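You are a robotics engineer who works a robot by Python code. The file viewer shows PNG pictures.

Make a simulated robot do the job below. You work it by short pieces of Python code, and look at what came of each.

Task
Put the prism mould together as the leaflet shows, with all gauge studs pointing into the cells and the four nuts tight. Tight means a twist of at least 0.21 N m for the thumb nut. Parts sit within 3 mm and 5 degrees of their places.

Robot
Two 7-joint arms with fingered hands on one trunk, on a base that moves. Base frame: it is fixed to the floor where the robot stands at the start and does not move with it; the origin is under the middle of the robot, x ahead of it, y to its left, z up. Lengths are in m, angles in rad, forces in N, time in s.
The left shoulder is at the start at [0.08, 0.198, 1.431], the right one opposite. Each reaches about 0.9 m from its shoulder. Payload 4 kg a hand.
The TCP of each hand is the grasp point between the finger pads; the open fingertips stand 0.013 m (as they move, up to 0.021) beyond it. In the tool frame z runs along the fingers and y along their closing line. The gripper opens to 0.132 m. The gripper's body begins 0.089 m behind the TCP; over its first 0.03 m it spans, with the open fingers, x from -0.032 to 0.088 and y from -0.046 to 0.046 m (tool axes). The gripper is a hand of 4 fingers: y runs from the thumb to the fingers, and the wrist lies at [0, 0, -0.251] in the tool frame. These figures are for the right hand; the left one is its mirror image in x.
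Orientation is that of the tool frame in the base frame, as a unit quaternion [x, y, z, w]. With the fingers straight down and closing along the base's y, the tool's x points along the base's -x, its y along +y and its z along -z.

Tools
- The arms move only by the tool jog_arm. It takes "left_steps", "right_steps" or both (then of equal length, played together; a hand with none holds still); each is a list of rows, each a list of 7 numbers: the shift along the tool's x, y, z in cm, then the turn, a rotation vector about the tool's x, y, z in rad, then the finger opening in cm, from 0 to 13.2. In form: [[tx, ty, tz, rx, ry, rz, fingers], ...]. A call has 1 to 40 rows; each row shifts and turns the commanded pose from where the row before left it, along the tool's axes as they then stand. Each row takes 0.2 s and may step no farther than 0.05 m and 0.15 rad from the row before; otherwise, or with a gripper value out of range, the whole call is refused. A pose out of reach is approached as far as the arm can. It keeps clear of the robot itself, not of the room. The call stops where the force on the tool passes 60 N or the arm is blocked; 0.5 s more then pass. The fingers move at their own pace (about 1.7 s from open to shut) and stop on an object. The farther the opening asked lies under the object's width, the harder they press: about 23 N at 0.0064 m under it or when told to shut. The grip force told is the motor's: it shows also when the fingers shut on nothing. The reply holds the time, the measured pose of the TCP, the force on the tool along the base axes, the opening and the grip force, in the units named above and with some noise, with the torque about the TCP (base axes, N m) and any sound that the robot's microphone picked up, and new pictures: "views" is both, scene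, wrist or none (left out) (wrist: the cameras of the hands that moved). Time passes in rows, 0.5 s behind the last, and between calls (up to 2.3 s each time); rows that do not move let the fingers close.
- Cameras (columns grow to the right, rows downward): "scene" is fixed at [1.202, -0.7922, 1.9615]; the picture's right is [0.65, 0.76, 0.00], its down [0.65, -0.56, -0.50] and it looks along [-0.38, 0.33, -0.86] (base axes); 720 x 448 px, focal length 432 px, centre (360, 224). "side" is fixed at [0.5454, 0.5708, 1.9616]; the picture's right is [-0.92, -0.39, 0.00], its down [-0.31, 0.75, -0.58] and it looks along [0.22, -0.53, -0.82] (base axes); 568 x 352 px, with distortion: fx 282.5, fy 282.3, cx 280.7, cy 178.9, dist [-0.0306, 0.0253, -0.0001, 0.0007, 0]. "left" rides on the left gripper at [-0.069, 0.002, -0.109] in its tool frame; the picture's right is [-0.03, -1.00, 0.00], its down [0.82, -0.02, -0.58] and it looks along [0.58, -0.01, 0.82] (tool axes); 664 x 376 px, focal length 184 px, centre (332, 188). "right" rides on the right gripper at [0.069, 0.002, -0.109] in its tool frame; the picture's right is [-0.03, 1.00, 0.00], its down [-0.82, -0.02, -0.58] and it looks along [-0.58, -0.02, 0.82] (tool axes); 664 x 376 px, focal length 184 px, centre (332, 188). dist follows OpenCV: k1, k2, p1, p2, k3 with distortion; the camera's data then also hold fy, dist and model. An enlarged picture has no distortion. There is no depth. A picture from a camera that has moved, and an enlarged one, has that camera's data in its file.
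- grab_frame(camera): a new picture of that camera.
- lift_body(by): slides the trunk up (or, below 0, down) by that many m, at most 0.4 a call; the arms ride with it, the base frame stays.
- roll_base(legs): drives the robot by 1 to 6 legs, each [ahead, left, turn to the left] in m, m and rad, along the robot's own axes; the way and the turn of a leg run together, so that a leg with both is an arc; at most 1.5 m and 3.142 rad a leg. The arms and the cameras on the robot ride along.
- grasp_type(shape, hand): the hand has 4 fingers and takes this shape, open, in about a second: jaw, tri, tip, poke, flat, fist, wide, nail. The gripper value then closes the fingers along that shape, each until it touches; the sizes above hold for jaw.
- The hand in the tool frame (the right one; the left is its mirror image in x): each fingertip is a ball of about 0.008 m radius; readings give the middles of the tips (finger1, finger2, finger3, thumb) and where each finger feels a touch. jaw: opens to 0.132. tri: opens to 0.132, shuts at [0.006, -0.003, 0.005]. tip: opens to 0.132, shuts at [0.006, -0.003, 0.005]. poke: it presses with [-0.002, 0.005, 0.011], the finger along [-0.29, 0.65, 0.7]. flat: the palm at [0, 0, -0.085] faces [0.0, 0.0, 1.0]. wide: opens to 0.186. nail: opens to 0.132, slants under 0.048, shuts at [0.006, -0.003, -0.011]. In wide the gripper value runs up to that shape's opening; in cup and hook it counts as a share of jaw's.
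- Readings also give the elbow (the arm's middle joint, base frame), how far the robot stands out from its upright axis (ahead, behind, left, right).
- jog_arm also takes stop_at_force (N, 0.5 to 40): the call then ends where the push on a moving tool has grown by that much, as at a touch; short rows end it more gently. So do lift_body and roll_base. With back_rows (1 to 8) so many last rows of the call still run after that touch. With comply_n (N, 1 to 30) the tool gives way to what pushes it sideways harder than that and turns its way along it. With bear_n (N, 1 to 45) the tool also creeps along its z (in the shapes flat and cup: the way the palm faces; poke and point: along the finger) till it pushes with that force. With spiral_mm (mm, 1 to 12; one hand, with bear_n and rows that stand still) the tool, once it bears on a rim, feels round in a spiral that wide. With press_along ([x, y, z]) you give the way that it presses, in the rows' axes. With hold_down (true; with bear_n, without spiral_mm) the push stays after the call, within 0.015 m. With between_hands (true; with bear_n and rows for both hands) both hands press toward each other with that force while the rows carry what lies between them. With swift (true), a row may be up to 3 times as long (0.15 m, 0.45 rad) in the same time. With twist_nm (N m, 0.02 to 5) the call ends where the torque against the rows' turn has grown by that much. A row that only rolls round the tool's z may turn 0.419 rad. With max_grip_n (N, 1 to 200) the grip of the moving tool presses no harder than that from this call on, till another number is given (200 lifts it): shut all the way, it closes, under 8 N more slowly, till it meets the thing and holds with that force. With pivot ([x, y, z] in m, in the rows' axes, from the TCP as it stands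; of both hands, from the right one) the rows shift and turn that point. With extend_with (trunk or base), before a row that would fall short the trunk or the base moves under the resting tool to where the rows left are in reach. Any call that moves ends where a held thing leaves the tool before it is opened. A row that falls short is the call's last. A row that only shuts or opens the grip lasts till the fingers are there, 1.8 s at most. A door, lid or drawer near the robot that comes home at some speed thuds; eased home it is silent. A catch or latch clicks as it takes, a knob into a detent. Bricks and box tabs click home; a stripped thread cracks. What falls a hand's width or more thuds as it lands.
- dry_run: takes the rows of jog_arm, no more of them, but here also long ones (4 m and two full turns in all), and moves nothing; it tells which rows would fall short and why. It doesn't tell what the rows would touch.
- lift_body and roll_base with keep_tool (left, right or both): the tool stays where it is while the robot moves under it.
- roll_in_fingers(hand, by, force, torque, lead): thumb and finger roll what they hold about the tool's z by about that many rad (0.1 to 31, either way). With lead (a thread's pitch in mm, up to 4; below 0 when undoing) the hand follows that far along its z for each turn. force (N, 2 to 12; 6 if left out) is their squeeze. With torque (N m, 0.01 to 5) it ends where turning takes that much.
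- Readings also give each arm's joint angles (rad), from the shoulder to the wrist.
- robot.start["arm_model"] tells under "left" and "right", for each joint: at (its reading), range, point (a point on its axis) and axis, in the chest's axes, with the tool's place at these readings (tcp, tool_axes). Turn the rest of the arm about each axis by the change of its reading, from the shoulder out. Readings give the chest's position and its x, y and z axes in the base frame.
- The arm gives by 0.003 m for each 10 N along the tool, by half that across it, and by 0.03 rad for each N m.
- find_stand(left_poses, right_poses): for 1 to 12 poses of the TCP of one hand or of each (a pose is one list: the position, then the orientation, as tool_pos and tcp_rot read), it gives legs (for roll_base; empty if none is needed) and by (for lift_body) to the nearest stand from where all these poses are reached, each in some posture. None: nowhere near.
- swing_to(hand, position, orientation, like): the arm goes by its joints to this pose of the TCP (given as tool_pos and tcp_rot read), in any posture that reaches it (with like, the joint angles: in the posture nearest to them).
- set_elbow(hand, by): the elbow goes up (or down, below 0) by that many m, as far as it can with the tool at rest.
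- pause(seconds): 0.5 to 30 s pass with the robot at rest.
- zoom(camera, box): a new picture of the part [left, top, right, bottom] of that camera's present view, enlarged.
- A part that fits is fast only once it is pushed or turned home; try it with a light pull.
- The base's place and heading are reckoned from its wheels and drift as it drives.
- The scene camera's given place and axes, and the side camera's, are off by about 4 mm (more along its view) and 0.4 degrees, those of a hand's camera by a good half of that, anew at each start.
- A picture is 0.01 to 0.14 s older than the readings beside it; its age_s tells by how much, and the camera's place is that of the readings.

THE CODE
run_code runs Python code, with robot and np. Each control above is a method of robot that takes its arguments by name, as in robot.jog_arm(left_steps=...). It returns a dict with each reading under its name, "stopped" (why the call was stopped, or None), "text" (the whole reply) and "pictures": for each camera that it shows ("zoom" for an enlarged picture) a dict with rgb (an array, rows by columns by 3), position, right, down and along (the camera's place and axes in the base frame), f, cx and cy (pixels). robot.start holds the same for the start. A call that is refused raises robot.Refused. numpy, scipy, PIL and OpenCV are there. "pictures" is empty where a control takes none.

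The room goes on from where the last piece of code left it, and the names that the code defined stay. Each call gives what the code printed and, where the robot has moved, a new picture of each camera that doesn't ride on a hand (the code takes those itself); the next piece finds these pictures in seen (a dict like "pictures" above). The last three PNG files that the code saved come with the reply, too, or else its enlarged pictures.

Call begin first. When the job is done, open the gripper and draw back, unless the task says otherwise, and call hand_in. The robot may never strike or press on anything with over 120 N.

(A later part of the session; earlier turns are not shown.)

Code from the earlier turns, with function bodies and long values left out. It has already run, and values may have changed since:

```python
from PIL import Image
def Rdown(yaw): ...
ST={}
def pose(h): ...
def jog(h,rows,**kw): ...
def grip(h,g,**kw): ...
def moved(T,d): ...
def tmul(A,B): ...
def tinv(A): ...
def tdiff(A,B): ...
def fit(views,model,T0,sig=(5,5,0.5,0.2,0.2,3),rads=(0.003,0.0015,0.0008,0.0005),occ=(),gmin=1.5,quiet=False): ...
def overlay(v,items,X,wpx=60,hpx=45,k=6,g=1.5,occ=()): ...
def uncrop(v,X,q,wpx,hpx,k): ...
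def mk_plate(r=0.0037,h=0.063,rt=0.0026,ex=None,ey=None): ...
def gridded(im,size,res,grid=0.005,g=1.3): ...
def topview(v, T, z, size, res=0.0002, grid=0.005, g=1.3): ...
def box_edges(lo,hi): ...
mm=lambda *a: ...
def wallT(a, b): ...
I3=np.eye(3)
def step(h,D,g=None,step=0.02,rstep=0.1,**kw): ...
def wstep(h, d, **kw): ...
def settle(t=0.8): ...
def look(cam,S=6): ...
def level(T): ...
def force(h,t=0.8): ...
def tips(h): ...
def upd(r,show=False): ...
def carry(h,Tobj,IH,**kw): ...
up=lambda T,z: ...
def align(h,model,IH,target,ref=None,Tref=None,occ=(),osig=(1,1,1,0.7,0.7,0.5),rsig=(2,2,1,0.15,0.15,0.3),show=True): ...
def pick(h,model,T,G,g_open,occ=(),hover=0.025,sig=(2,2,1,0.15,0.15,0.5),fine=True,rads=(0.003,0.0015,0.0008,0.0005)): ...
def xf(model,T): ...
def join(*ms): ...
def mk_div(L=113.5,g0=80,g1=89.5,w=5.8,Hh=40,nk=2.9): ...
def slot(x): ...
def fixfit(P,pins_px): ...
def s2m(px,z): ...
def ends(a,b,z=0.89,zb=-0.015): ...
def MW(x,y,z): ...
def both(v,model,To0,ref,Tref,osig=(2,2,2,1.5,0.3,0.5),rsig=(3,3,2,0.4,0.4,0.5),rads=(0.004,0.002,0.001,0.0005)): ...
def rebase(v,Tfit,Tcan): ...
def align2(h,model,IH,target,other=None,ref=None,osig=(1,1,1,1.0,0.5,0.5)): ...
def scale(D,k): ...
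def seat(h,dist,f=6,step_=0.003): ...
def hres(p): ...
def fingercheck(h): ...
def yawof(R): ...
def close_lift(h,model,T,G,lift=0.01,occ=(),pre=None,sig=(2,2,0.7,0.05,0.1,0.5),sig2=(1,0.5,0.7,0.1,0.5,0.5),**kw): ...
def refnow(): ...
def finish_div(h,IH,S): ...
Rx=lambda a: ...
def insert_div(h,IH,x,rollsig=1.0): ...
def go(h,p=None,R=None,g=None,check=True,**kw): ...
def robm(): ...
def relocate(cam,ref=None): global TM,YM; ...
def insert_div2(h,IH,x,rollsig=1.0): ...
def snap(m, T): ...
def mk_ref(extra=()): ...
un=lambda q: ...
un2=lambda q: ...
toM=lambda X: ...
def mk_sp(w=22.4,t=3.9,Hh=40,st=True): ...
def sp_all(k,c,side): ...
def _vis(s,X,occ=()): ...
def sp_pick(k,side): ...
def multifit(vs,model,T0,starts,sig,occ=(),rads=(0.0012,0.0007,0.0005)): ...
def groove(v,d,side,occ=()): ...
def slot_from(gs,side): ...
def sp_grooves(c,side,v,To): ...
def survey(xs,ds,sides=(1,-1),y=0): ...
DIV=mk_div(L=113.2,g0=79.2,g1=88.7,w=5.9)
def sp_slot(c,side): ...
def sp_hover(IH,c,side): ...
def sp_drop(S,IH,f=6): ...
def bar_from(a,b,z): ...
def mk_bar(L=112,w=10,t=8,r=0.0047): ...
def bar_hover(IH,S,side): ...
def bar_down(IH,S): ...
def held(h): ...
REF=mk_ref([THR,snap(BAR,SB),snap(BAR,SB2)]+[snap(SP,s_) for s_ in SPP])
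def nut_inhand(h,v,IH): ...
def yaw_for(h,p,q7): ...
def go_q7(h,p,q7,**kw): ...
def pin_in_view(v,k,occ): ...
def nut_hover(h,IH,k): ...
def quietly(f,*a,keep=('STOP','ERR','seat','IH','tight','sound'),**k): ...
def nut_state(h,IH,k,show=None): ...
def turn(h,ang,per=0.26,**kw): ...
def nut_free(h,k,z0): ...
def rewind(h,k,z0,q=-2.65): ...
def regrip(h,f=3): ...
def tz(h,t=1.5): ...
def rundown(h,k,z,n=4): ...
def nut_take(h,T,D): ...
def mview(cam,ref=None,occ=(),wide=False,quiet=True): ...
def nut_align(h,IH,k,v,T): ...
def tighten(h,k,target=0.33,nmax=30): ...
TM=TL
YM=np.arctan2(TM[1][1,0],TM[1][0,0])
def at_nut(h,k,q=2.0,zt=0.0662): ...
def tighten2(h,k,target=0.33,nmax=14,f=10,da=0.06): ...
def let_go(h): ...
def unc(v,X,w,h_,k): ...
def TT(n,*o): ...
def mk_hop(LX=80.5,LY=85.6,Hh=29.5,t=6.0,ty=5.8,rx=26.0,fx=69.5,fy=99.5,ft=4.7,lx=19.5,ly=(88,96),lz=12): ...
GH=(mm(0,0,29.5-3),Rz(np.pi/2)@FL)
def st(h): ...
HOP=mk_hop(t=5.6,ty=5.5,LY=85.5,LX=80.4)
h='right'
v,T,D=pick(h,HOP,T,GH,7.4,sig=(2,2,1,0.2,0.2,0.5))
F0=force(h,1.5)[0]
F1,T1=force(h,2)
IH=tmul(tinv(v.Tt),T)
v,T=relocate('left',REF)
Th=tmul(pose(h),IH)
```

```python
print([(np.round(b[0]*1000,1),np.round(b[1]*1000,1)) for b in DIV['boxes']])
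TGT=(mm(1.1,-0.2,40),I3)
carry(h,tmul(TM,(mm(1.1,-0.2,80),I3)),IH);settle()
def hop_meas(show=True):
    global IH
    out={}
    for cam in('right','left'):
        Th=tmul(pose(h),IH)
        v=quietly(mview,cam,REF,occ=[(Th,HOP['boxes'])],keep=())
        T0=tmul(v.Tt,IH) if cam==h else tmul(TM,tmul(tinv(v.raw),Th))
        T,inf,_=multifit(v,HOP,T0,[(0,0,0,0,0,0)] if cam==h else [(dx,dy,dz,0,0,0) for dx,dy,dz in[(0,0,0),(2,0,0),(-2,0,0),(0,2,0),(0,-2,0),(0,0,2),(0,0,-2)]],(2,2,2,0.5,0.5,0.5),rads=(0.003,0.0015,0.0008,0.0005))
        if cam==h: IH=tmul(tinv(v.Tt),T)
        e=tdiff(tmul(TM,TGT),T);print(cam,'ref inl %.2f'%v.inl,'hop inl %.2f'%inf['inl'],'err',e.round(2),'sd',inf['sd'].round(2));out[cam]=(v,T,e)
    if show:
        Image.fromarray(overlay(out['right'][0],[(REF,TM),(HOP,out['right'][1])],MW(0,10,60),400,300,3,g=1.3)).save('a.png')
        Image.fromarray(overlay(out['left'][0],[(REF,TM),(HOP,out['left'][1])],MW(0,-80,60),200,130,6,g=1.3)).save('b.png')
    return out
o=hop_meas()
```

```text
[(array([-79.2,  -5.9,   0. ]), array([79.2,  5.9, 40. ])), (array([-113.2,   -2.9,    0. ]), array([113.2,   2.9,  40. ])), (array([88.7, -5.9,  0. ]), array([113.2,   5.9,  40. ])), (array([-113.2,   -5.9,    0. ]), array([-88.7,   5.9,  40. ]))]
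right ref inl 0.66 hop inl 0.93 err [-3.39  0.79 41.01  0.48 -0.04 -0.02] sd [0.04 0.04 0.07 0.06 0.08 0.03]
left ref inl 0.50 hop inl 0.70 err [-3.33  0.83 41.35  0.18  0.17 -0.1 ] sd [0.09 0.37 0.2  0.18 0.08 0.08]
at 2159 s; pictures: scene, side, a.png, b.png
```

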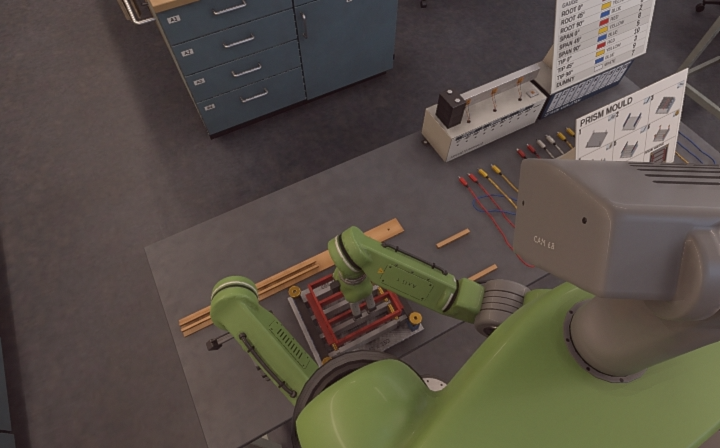

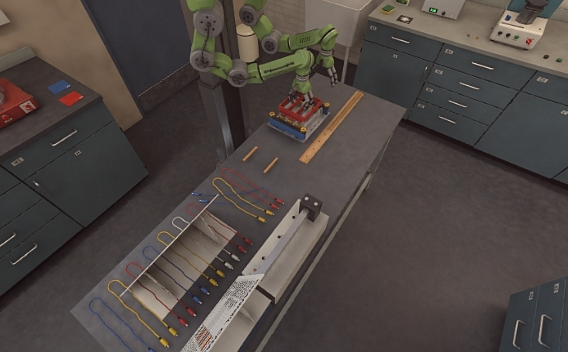

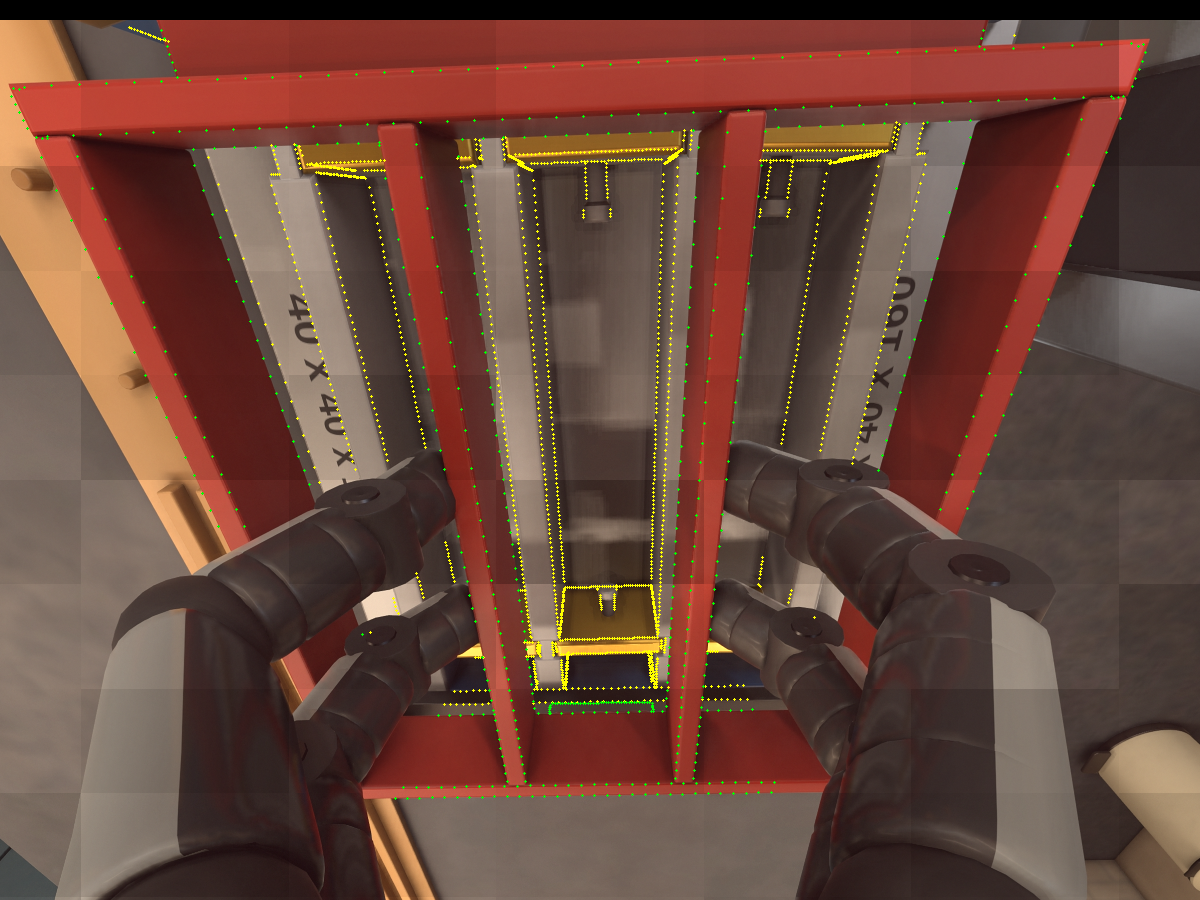

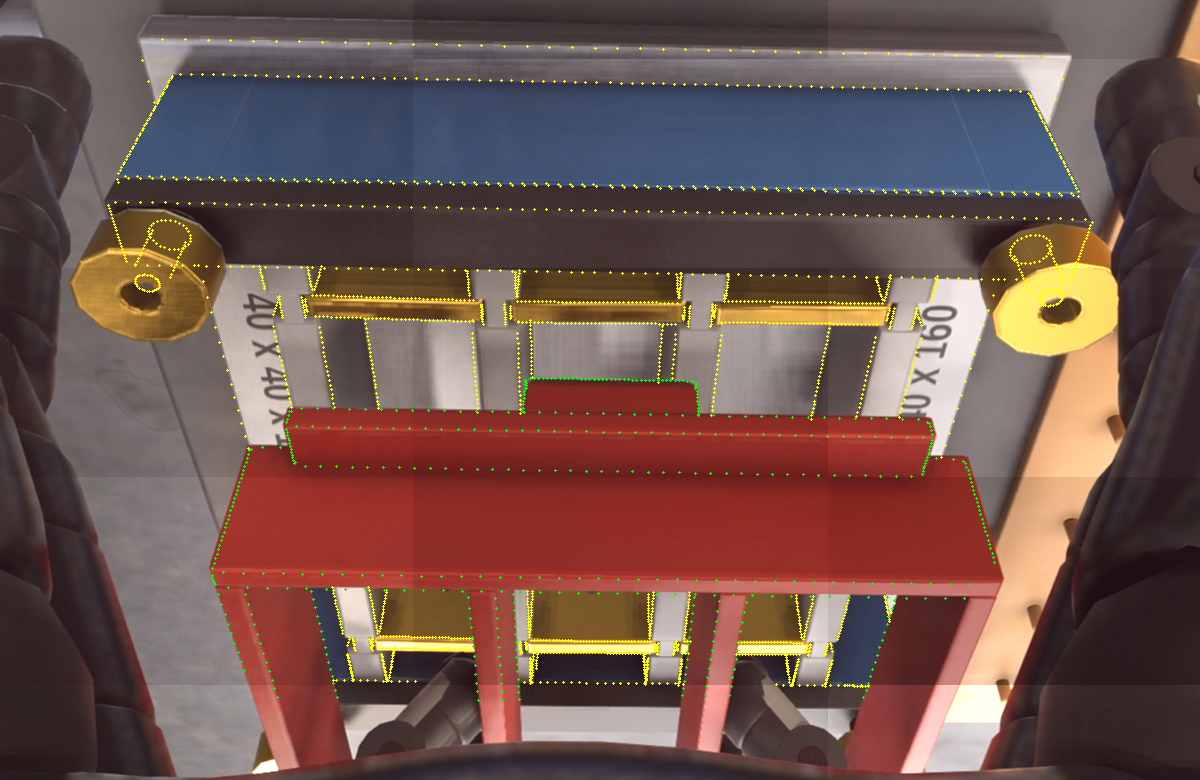

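```python
def hop_step(o,dz,gain=1.0):
    v,T,e=o['right'];e=(o['right'][2]+o['left'][2])/2 if 'left' in o else e
    Td=tmul(TM,(TGT[0]+mm(0,0,dz),I3));Tn=moved(tmul(TM,TGT),np.r_[e[:3]/1000,np.radians(e[3:])])
    Tn=T if np.abs(tdiff(T,Tn)).max()>1.5 else Tn
    D=tmul(tinv(v.Tt),tmul(Td,tmul(tinv(Tn),v.Tt)));step(h,scale(D,gain),step=0.005,stop_at_force=4);settle()
hop_step(o,24);o=hop_meas(False)
hop_step(o,16);o=hop_meas(False)
for i in range(3):
    e=(o['right'][2]+o['left'][2])/2
    if np.abs(e[:2]).max()<0.45 and abs(e[5])<0.2: break
    hop_step(o,16,0.65);o=hop_meas(False)
o=hop_meas()
```

```text
right ref inl 0.66 hop inl 0.92 err [ 1.17 -0.78 21.7   0.02  0.02 -0.45] sd [0.04 0.04 0.06 0.06 0.07 0.03]
left ref inl 0.49 hop inl 0.74 err [ 1.15 -2.08 23.24 -0.54  0.17 -0.29] sd [0.05 0.28 0.11 0.13 0.07 0.05]
right ref inl 0.72 hop inl 0.94 err [-0.42  0.3  15.1   0.14 -0.28 -0.17] sd [0.04 0.04 0.07 0.06 0.08 0.03]
left ref inl 0.48 hop inl 0.78 err [-0.47 -1.68 16.62 -0.46 -0.13 -0.06] sd [0.04 0.19 0.1  0.06 0.07 0.05]
right ref inl 0.70 hop inl 0.89 err [-0.46  0.49 15.35  0.09 -0.22  0.14] sd [0.04 0.05 0.07 0.06 0.08 0.04]
left ref inl 0.51 hop inl 0.81 err [-0.41 -1.82 16.65 -0.41 -0.05  0.15] sd [0.04 0.19 0.1  0.06 0.07 0.05]
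right ref inl 0.69 hop inl 0.91 err [ 0.45  1.19 15.17  0.17 -0.13  0.14] sd [0.04 0.05 0.06 0.06 0.07 0.04]
left ref inl 0.48 hop inl 0.79 err [ 0.35 -1.21 16.33 -0.33 -0.03  0.29] sd [0.05 0.19 0.1  0.06 0.07 0.05]
right ref inl 0.69 hop inl 0.96 err [ 0.49  0.59 15.71  0.62  0.3   0.17] sd [0.04 0.04 0.06 0.05 0.07 0.03]
left ref inl 0.49 hop inl 0.76 err [ 1.05 -1.9  17.47 -0.06  0.33  0.12] sd [0.04 0.19 0.1  0.06 0.08 0.05]
right ref inl 0.68 hop inl 0.96 err [ 0.48  0.6  15.7   0.63  0.29  0.17] sd [0.04 0.04 0.06 0.05 0.07 0.03]
left ref inl 0.51 hop inl 0.77 err [ 1.04 -1.82 17.48 -0.07  0.33  0.12] sd [0.04 0.19 0.1  0.06 0.08 0.05]
at 2167 s; pictures: scene, side, a.png, b.png
```

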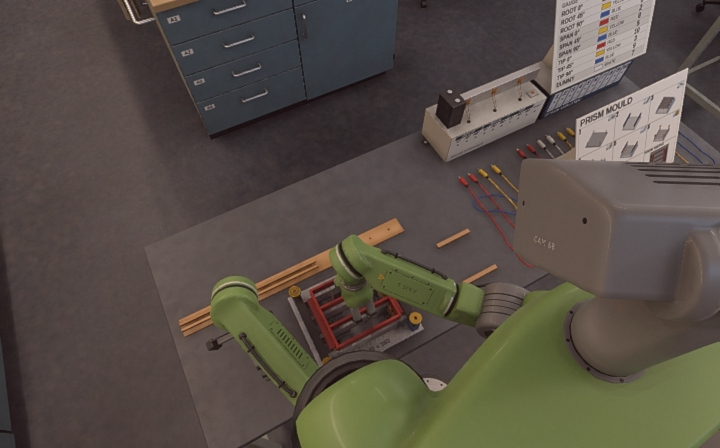

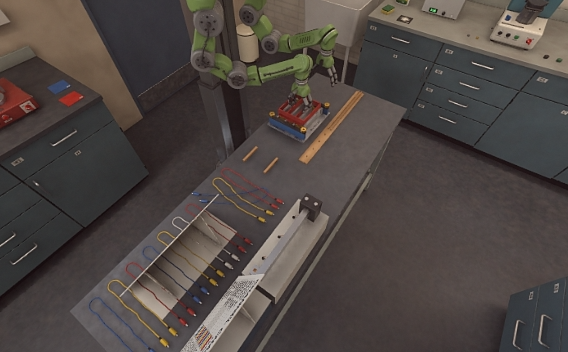

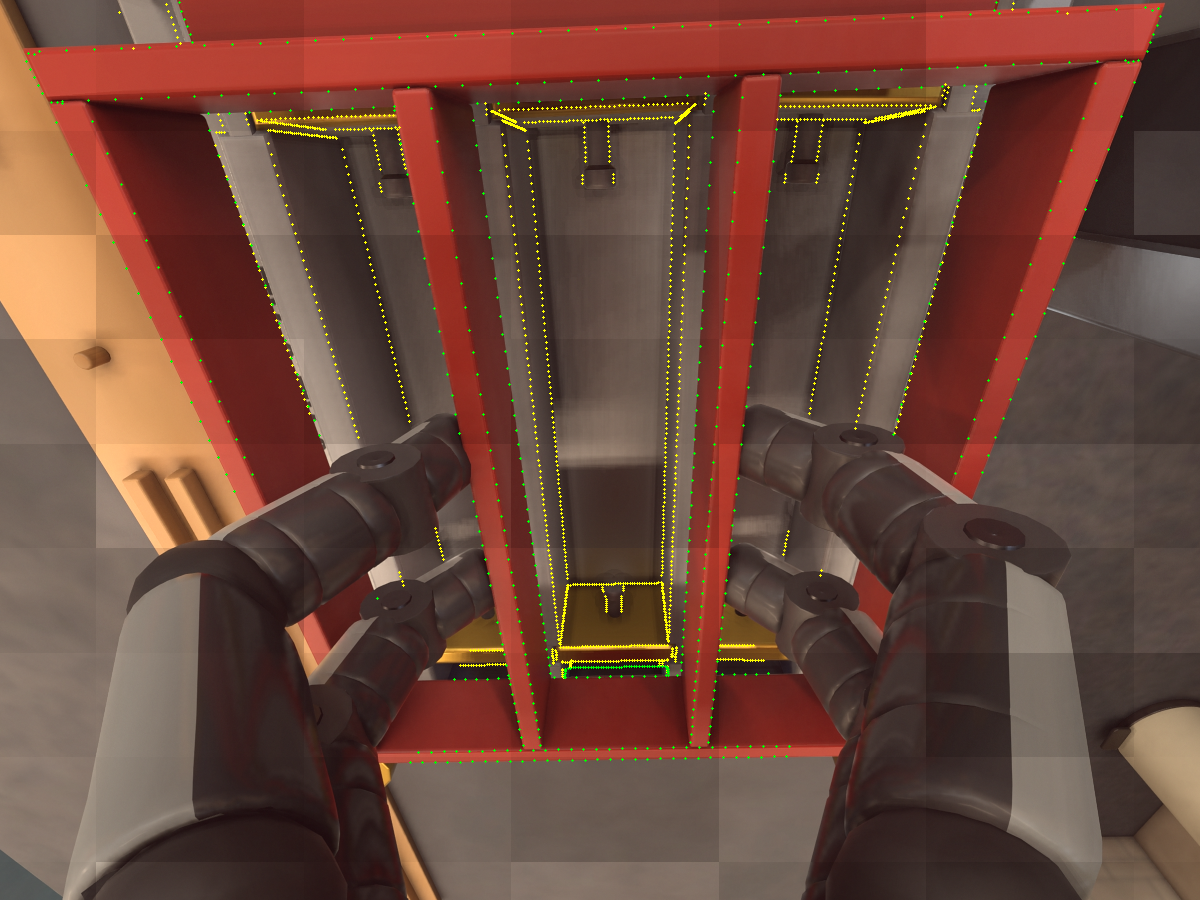

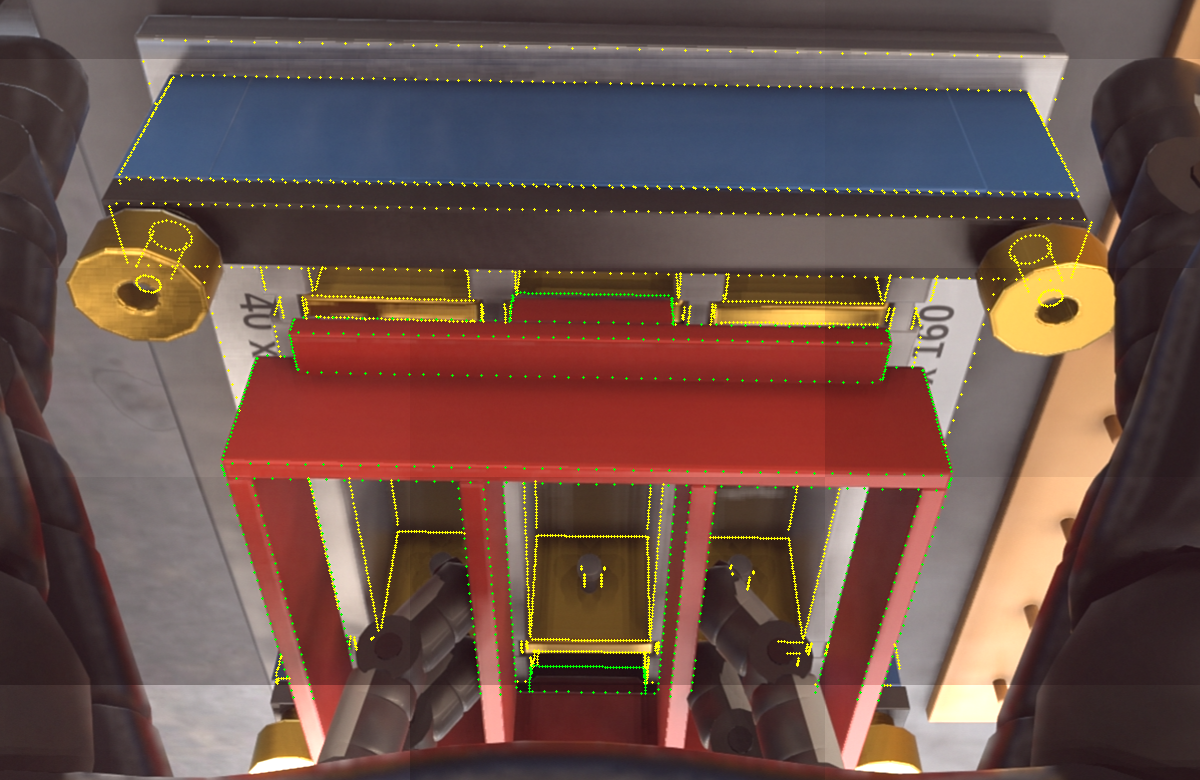

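```python
wstep(h,TM[1]@mm(-0.4,-0.4,0));settle();o=hop_meas(False)
r=seat(h,0.008,3,0.001);o=hop_meas()
```

```text
right ref inl 0.74 hop inl 0.96 err [-0.07  1.13 16.03  0.35  0.15 -0.14] sd [0.04 0.04 0.07 0.06 0.07 0.03]
left ref inl 0.51 hop inl 0.76 err [-0.12 -0.61 17.58 -0.16  0.17  0.03] sd [0.05 0.19 0.1  0.06 0.08 0.05]
seat dz -10.2 [ 0.7  0.2 -2.6] [ 0.2  0.4 -2.6]
right ref inl 0.69 hop inl 0.88 err [ 0.22  1.21  8.79  0.33  0.24 -0.03] sd [0.04 0.05 0.06 0.06 0.08 0.04]
left ref inl 0.52 hop inl 0.79 err [ 0.36 -0.48  8.83 -0.08  0.29 -0.  ] sd [0.04 0.17 0.1  0.05 0.08 0.05]
at 2173 s; pictures: scene, side, a.png, b.png
```

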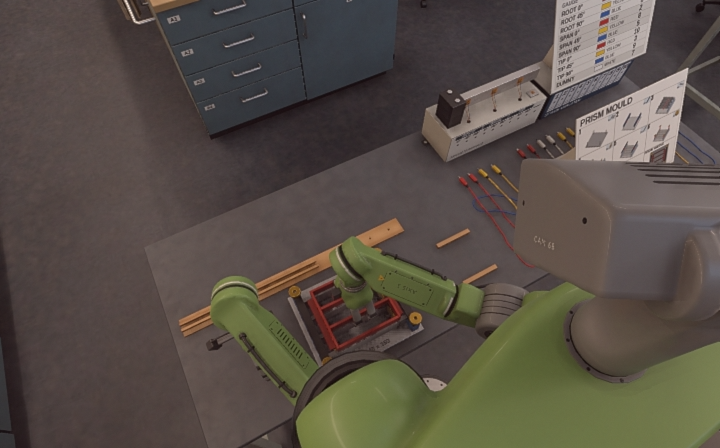

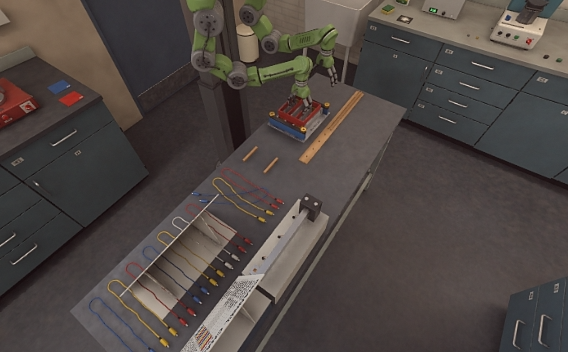

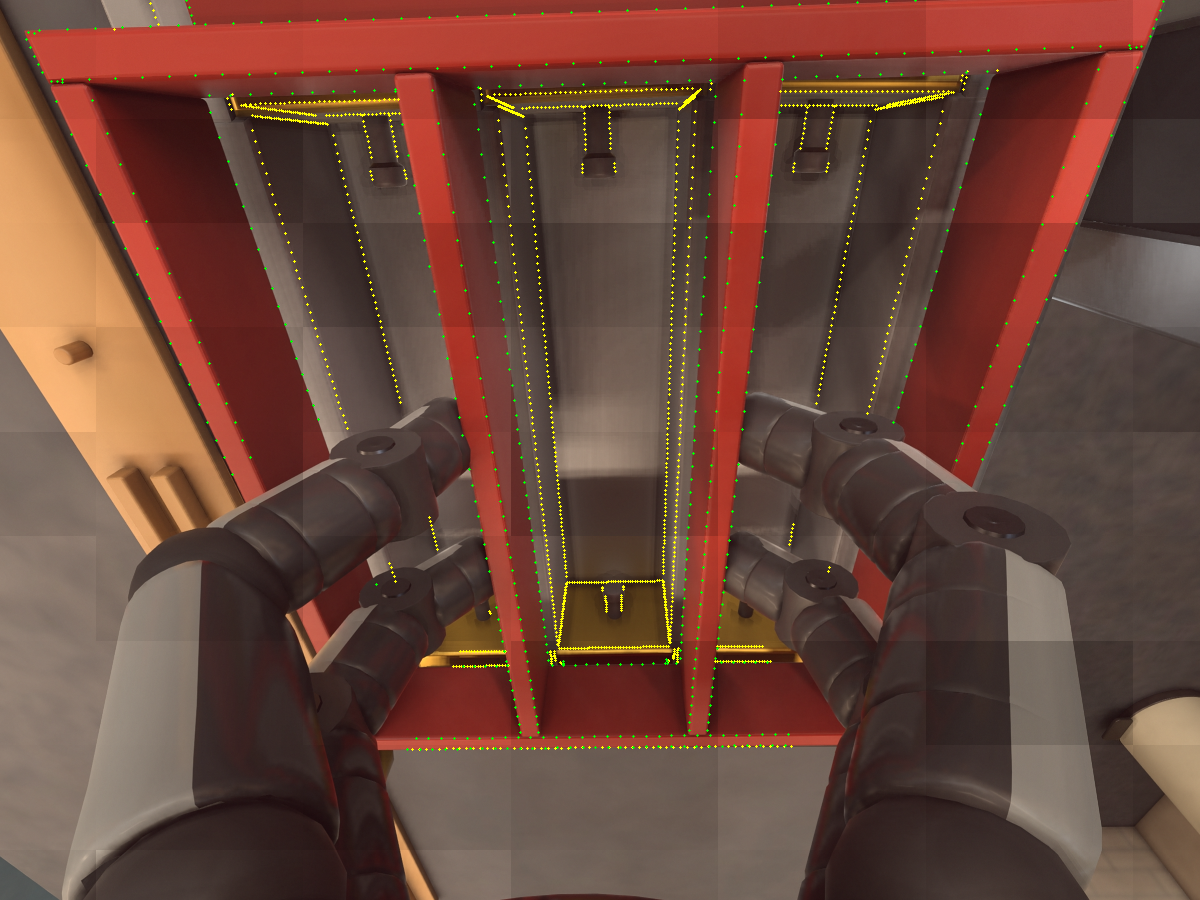

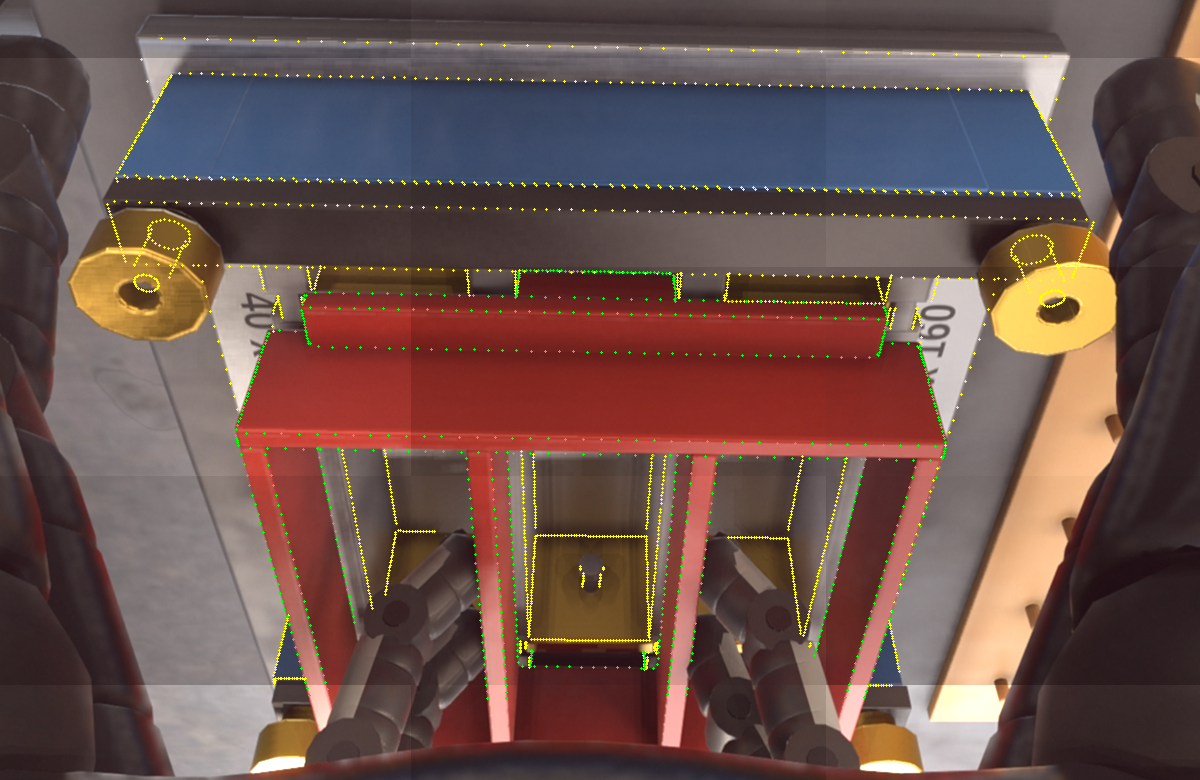

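```python
wstep(h,TM[1]@mm(0,-0.6,0));r=seat(h,0.012,4,0.001);o=hop_meas()
```

```text
STOPPED: stopped in row 10 (right hand): the force on the tool changed by as much as was asked; the commanded pose now lies on the row's line, as far along as the tool got
seat dz -5.5 [ 0.4 -0.2 -3.1] [ 0.  -0.1 -2. ]
right ref inl 0.70 hop inl 0.86 err [-0.8   0.82  3.18  0.07  0.24 -0.  ] sd [0.04 0.05 0.06 0.05 0.08 0.04]
left ref inl 0.55 hop inl 0.78 err [-0.69 -1.39  3.5  -0.08  0.14 -0.02] sd [0.04 0.21 0.1  0.08 0.08 0.05]
at 2177 s; pictures: scene, side, a.png, b.png
```

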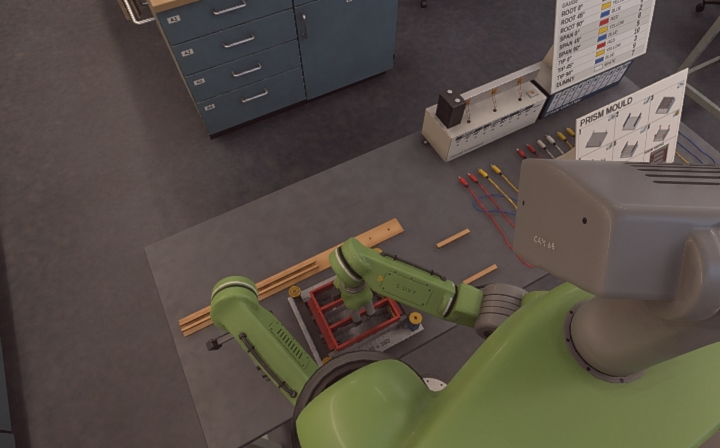

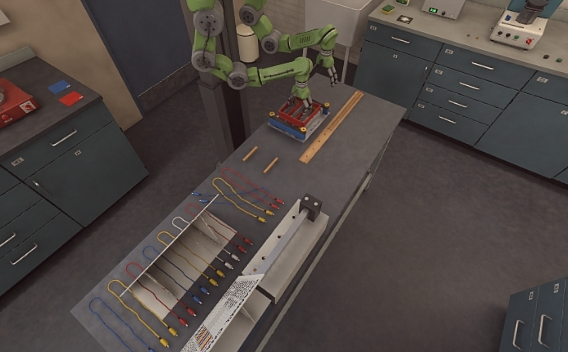

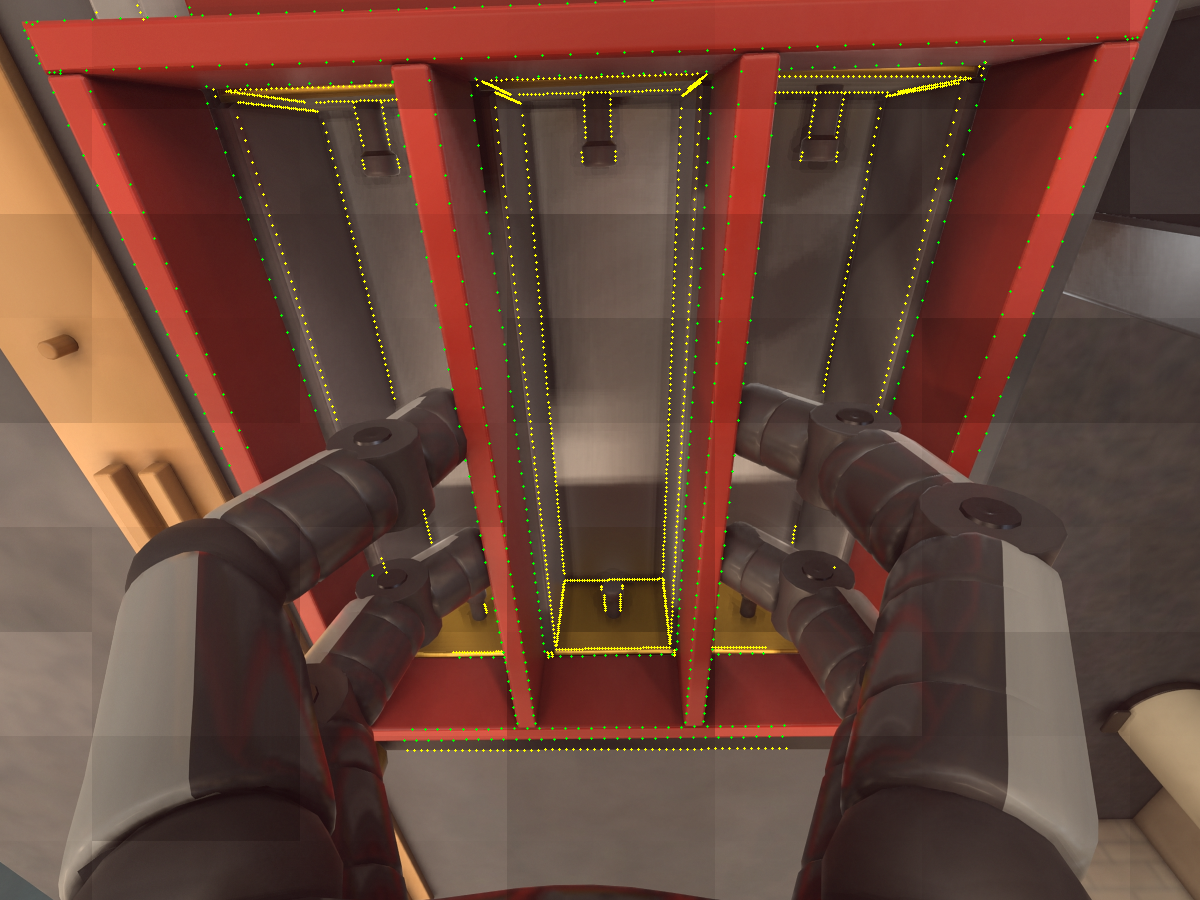

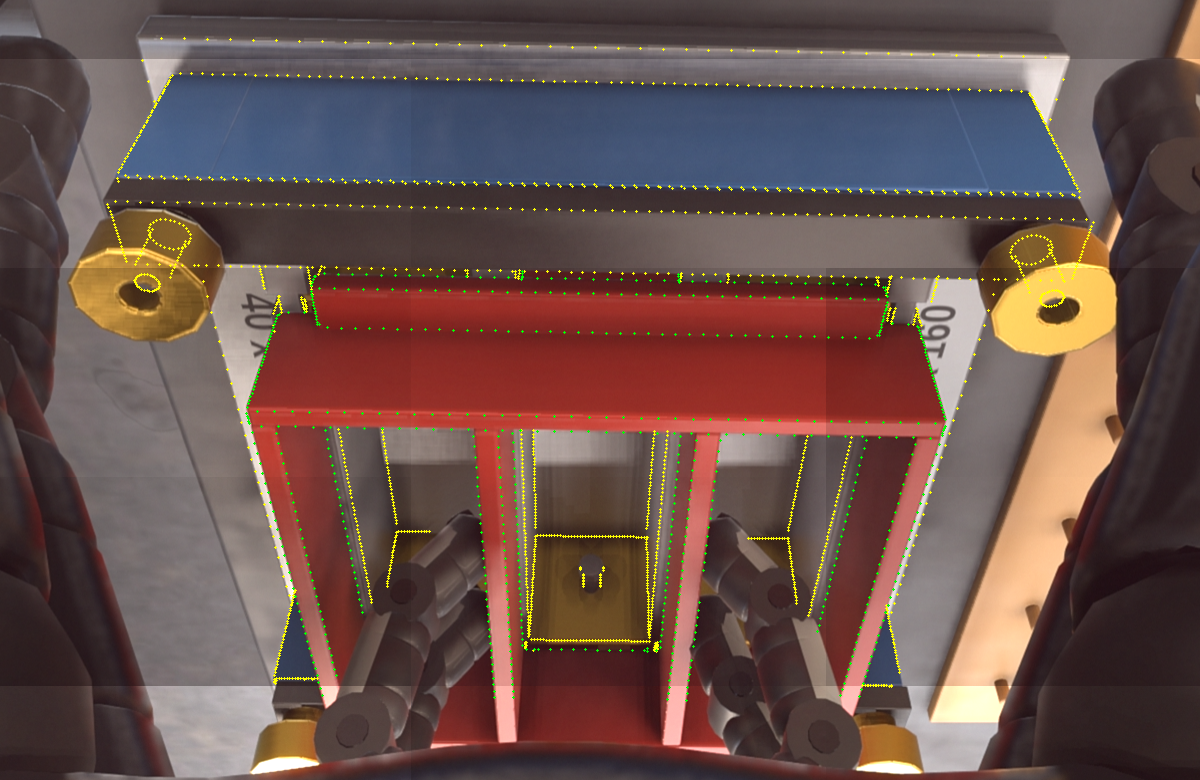

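```python
r=jog(h,[[0]*6+[0]]*10,bear_n=3);print(force(h));o=hop_meas()
```

```text
(array([ 0.8, -0.6,  2.1]), array([-0.01, -0.05,  0.02]))
right ref inl 0.71 hop inl 0.87 err [ 0.36  1.    1.56  0.05  0.06 -0.1 ] sd [0.04 0.05 0.06 0.06 0.08 0.04]
left ref inl 0.55 hop inl 0.75 err [ 0.44 -1.26  1.92 -0.13 -0.09 -0.06] sd [0.04 0.2  0.1  0.07 0.08 0.05]
at 2180 s; pictures: scene, side, a.png, b.png
```

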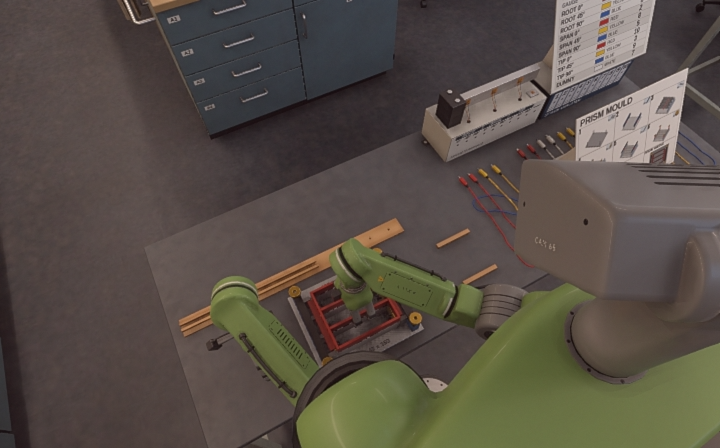

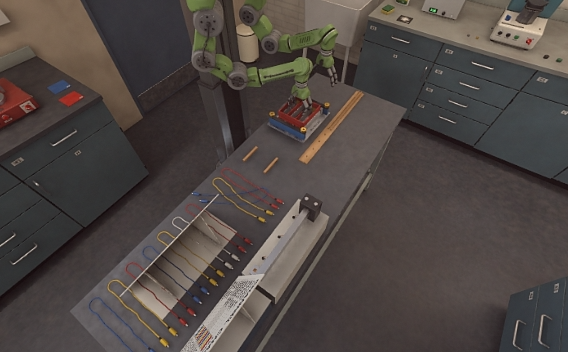

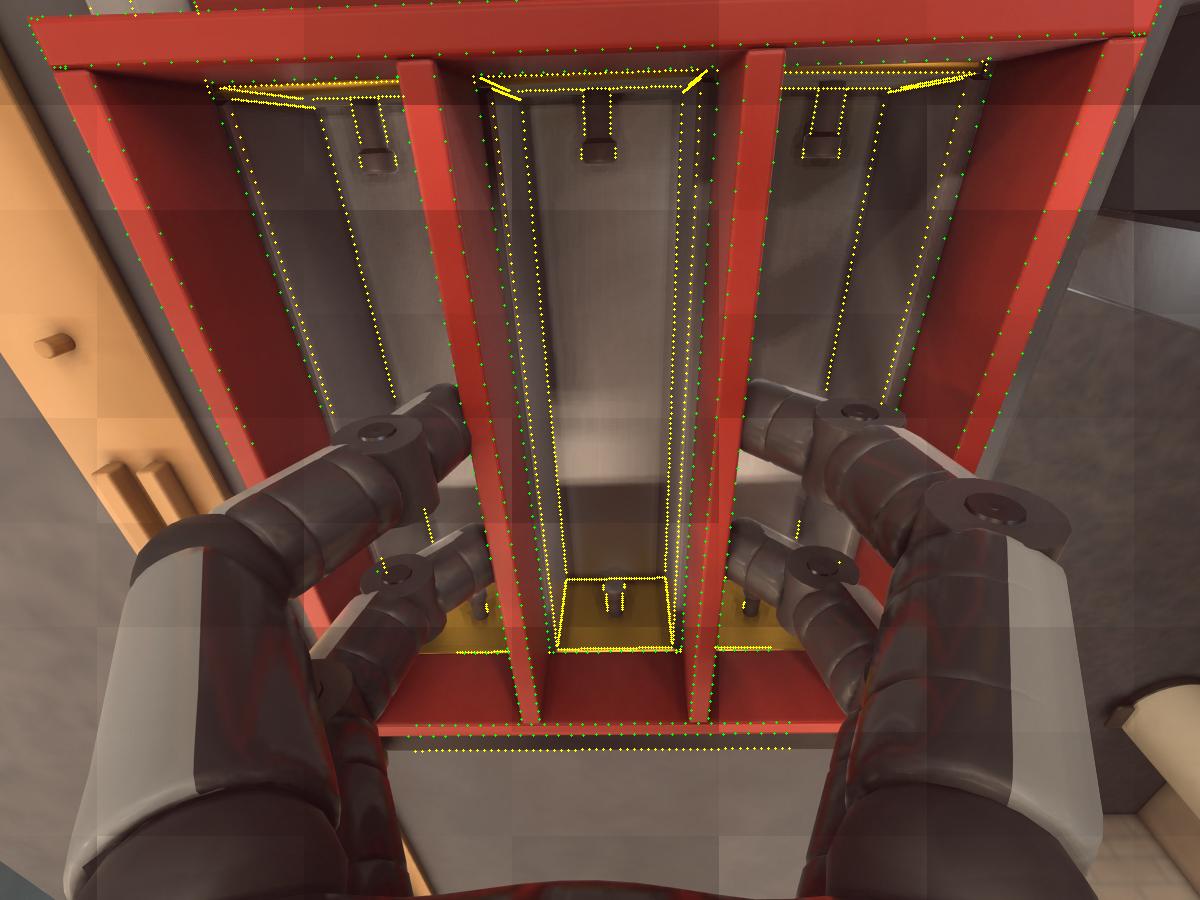

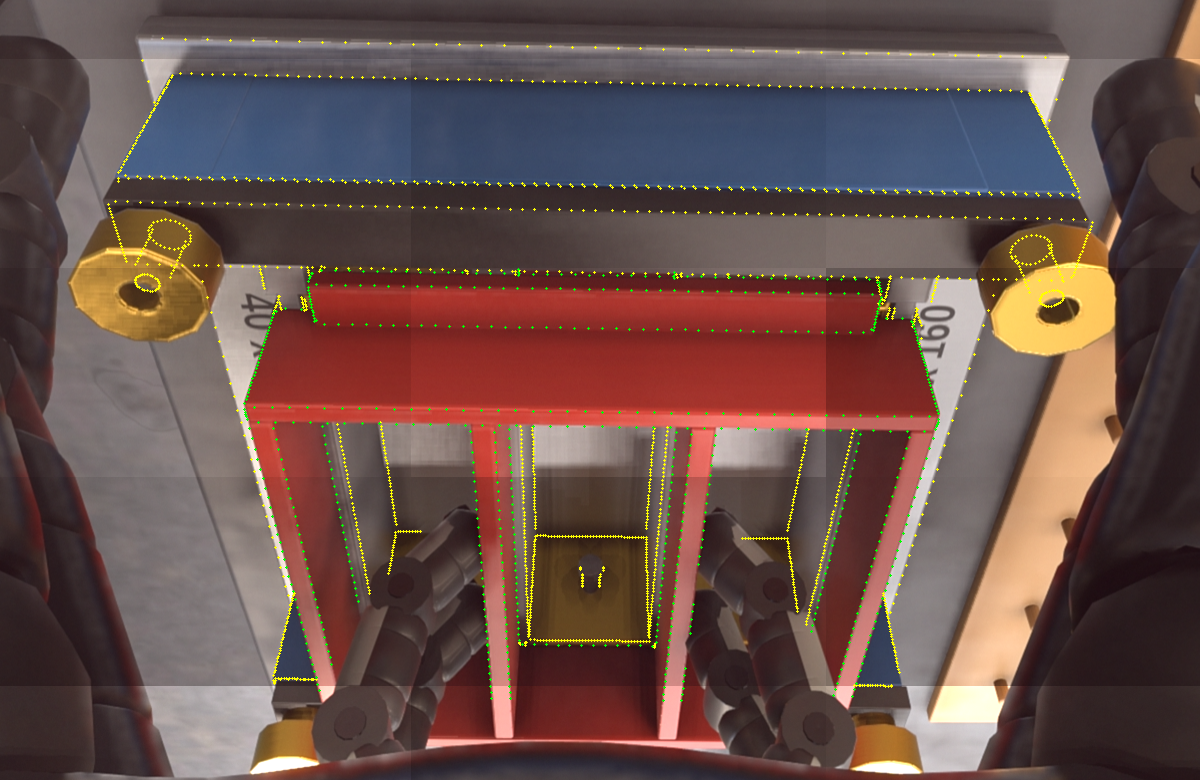

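```python
vs=[o['right'][0],o['left'][0]];T0=tmul(TM,TGT)
for LX,LY,Hh,t,rx in [(80.4,85.5,29.5,5.6,26),(81,86,30,6,26),(81,86,30,5.6,26.2),(81,86.3,30,5.6,26.3),(81.3,86.3,30,5.6,26.3)]:
    m=mk_hop(LX=LX,LY=LY,Hh=Hh,t=t,ty=t,rx=rx,fx=70,fy=100,ft=5)
    res=[]
    for vv in vs+[vs]:
        T,inf=fit(vv,m,tmul(T0,(mm(0,0,0.7),I3)),sig=(2,2,2,0.5,0.5,0.5),rads=(0.002,0.001,0.0005),occ=[(TM,REF['boxes'])],quiet=True);res.append((tdiff(T0,T)[:3].round(1),round(inf['inl'],2)))
    print((LX,LY,Hh,t,rx),res)
grip(h,6.0,max_grip_n=200);print(force(h));grip(h,7.0);print(force(h),ST.get('right_touch'))
wstep(h,[0,0,0.02],step=0.004,stop_at_force=3);print(force(h));wstep(h,[0,0,0.05],step=0.01)
HOP=mk_hop(LX=81,LY=86,Hh=30,t=5.8,ty=5.8,rx=26.2,fx=70,fy=100,ft=5)
def final_meas(cam):
    v=mview(cam,REF,occ=[(tmul(TM,TGT),HOP['boxes'])]);T,inf=fit(v,HOP,tmul(TM,TGT),sig=(2,2,2,0.5,0.5,0.5),occ=[(TM,REF['boxes'])],quiet=True);print(cam,'hop',tdiff(TM,T).round(2),round(inf['inl'],2));return v,T
settle();v,T=final_meas('right');v2,T2=final_meas('left')
Image.fromarray(overlay(v,[(REF,TM),(HOP,T)],MW(0,10,60),400,300,3,g=1.3)).save('a.png');Image.fromarray(overlay(v2,[],MW(0,-40,60),220,160,5.5,g=1.3)).save('b.png')
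```

```text
(80.4, 85.5, 29.5, 5.6, 26) [(array([0.4, 0.7, 1.5]), 0.91), (array([ 0.4, -1.3,  1.9]), 0.78), (array([0.4, 0.6, 1.5]), 0.81)]
(81, 86, 30, 6, 26) [(array([0.4, 0.4, 0.7]), 0.84), (array([0.5, 0.1, 1.2]), 0.67), (array([0.4, 0.5, 1.1]), 0.73)]
(81, 86, 30, 5.6, 26.2) [(array([0.3, 0.2, 0.2]), 0.87), (array([0.4, 0.4, 0.3]), 0.79), (array([0.4, 0.3, 0.3]), 0.81)]
(81, 86.3, 30, 5.6, 26.3) [(array([ 0.2, -0. ,  0.2]), 0.84), (array([0.4, 0.9, 0.2]), 0.76), (array([0.5, 0.3, 0.2]), 0.75)]
(81.3, 86.3, 30, 5.6, 26.3) [(array([ 0.3, -0. , -0.1]), 0.93), (array([ 0.4,  1.6, -0.4]), 0.82), (array([ 0.4,  0.3, -0.3]), 0.78)]
(array([-0.5, -0.3,  0.4]), array([0.02, 0.  , 0.01]))
(array([ 0. , -0.7,  0.4]), array([ 0.01,  0.02, -0.07])) None
(array([ 0.9, -0.1, -0.6]), array([ 0.01, -0.01, -0.02]))
  right ref n1583 0.68 [1.6 0.6 0.4 0.  0.1 0.2] sd [0.03 0.04 0.02]
right hop [ 0.34  0.51 39.81  0.21 -0.19  0.12] 0.9
  left ref n1698 0.54 [ 1.7  0.6 -0.7  0.1  0.1 -0. ] sd [0.03 0.11 0.03]
left hop [ 1.02  0.23 40.6  -0.22 -0.11  0.23] 0.75
at 2190 s; pictures: scene, side, a.png, b.png
```

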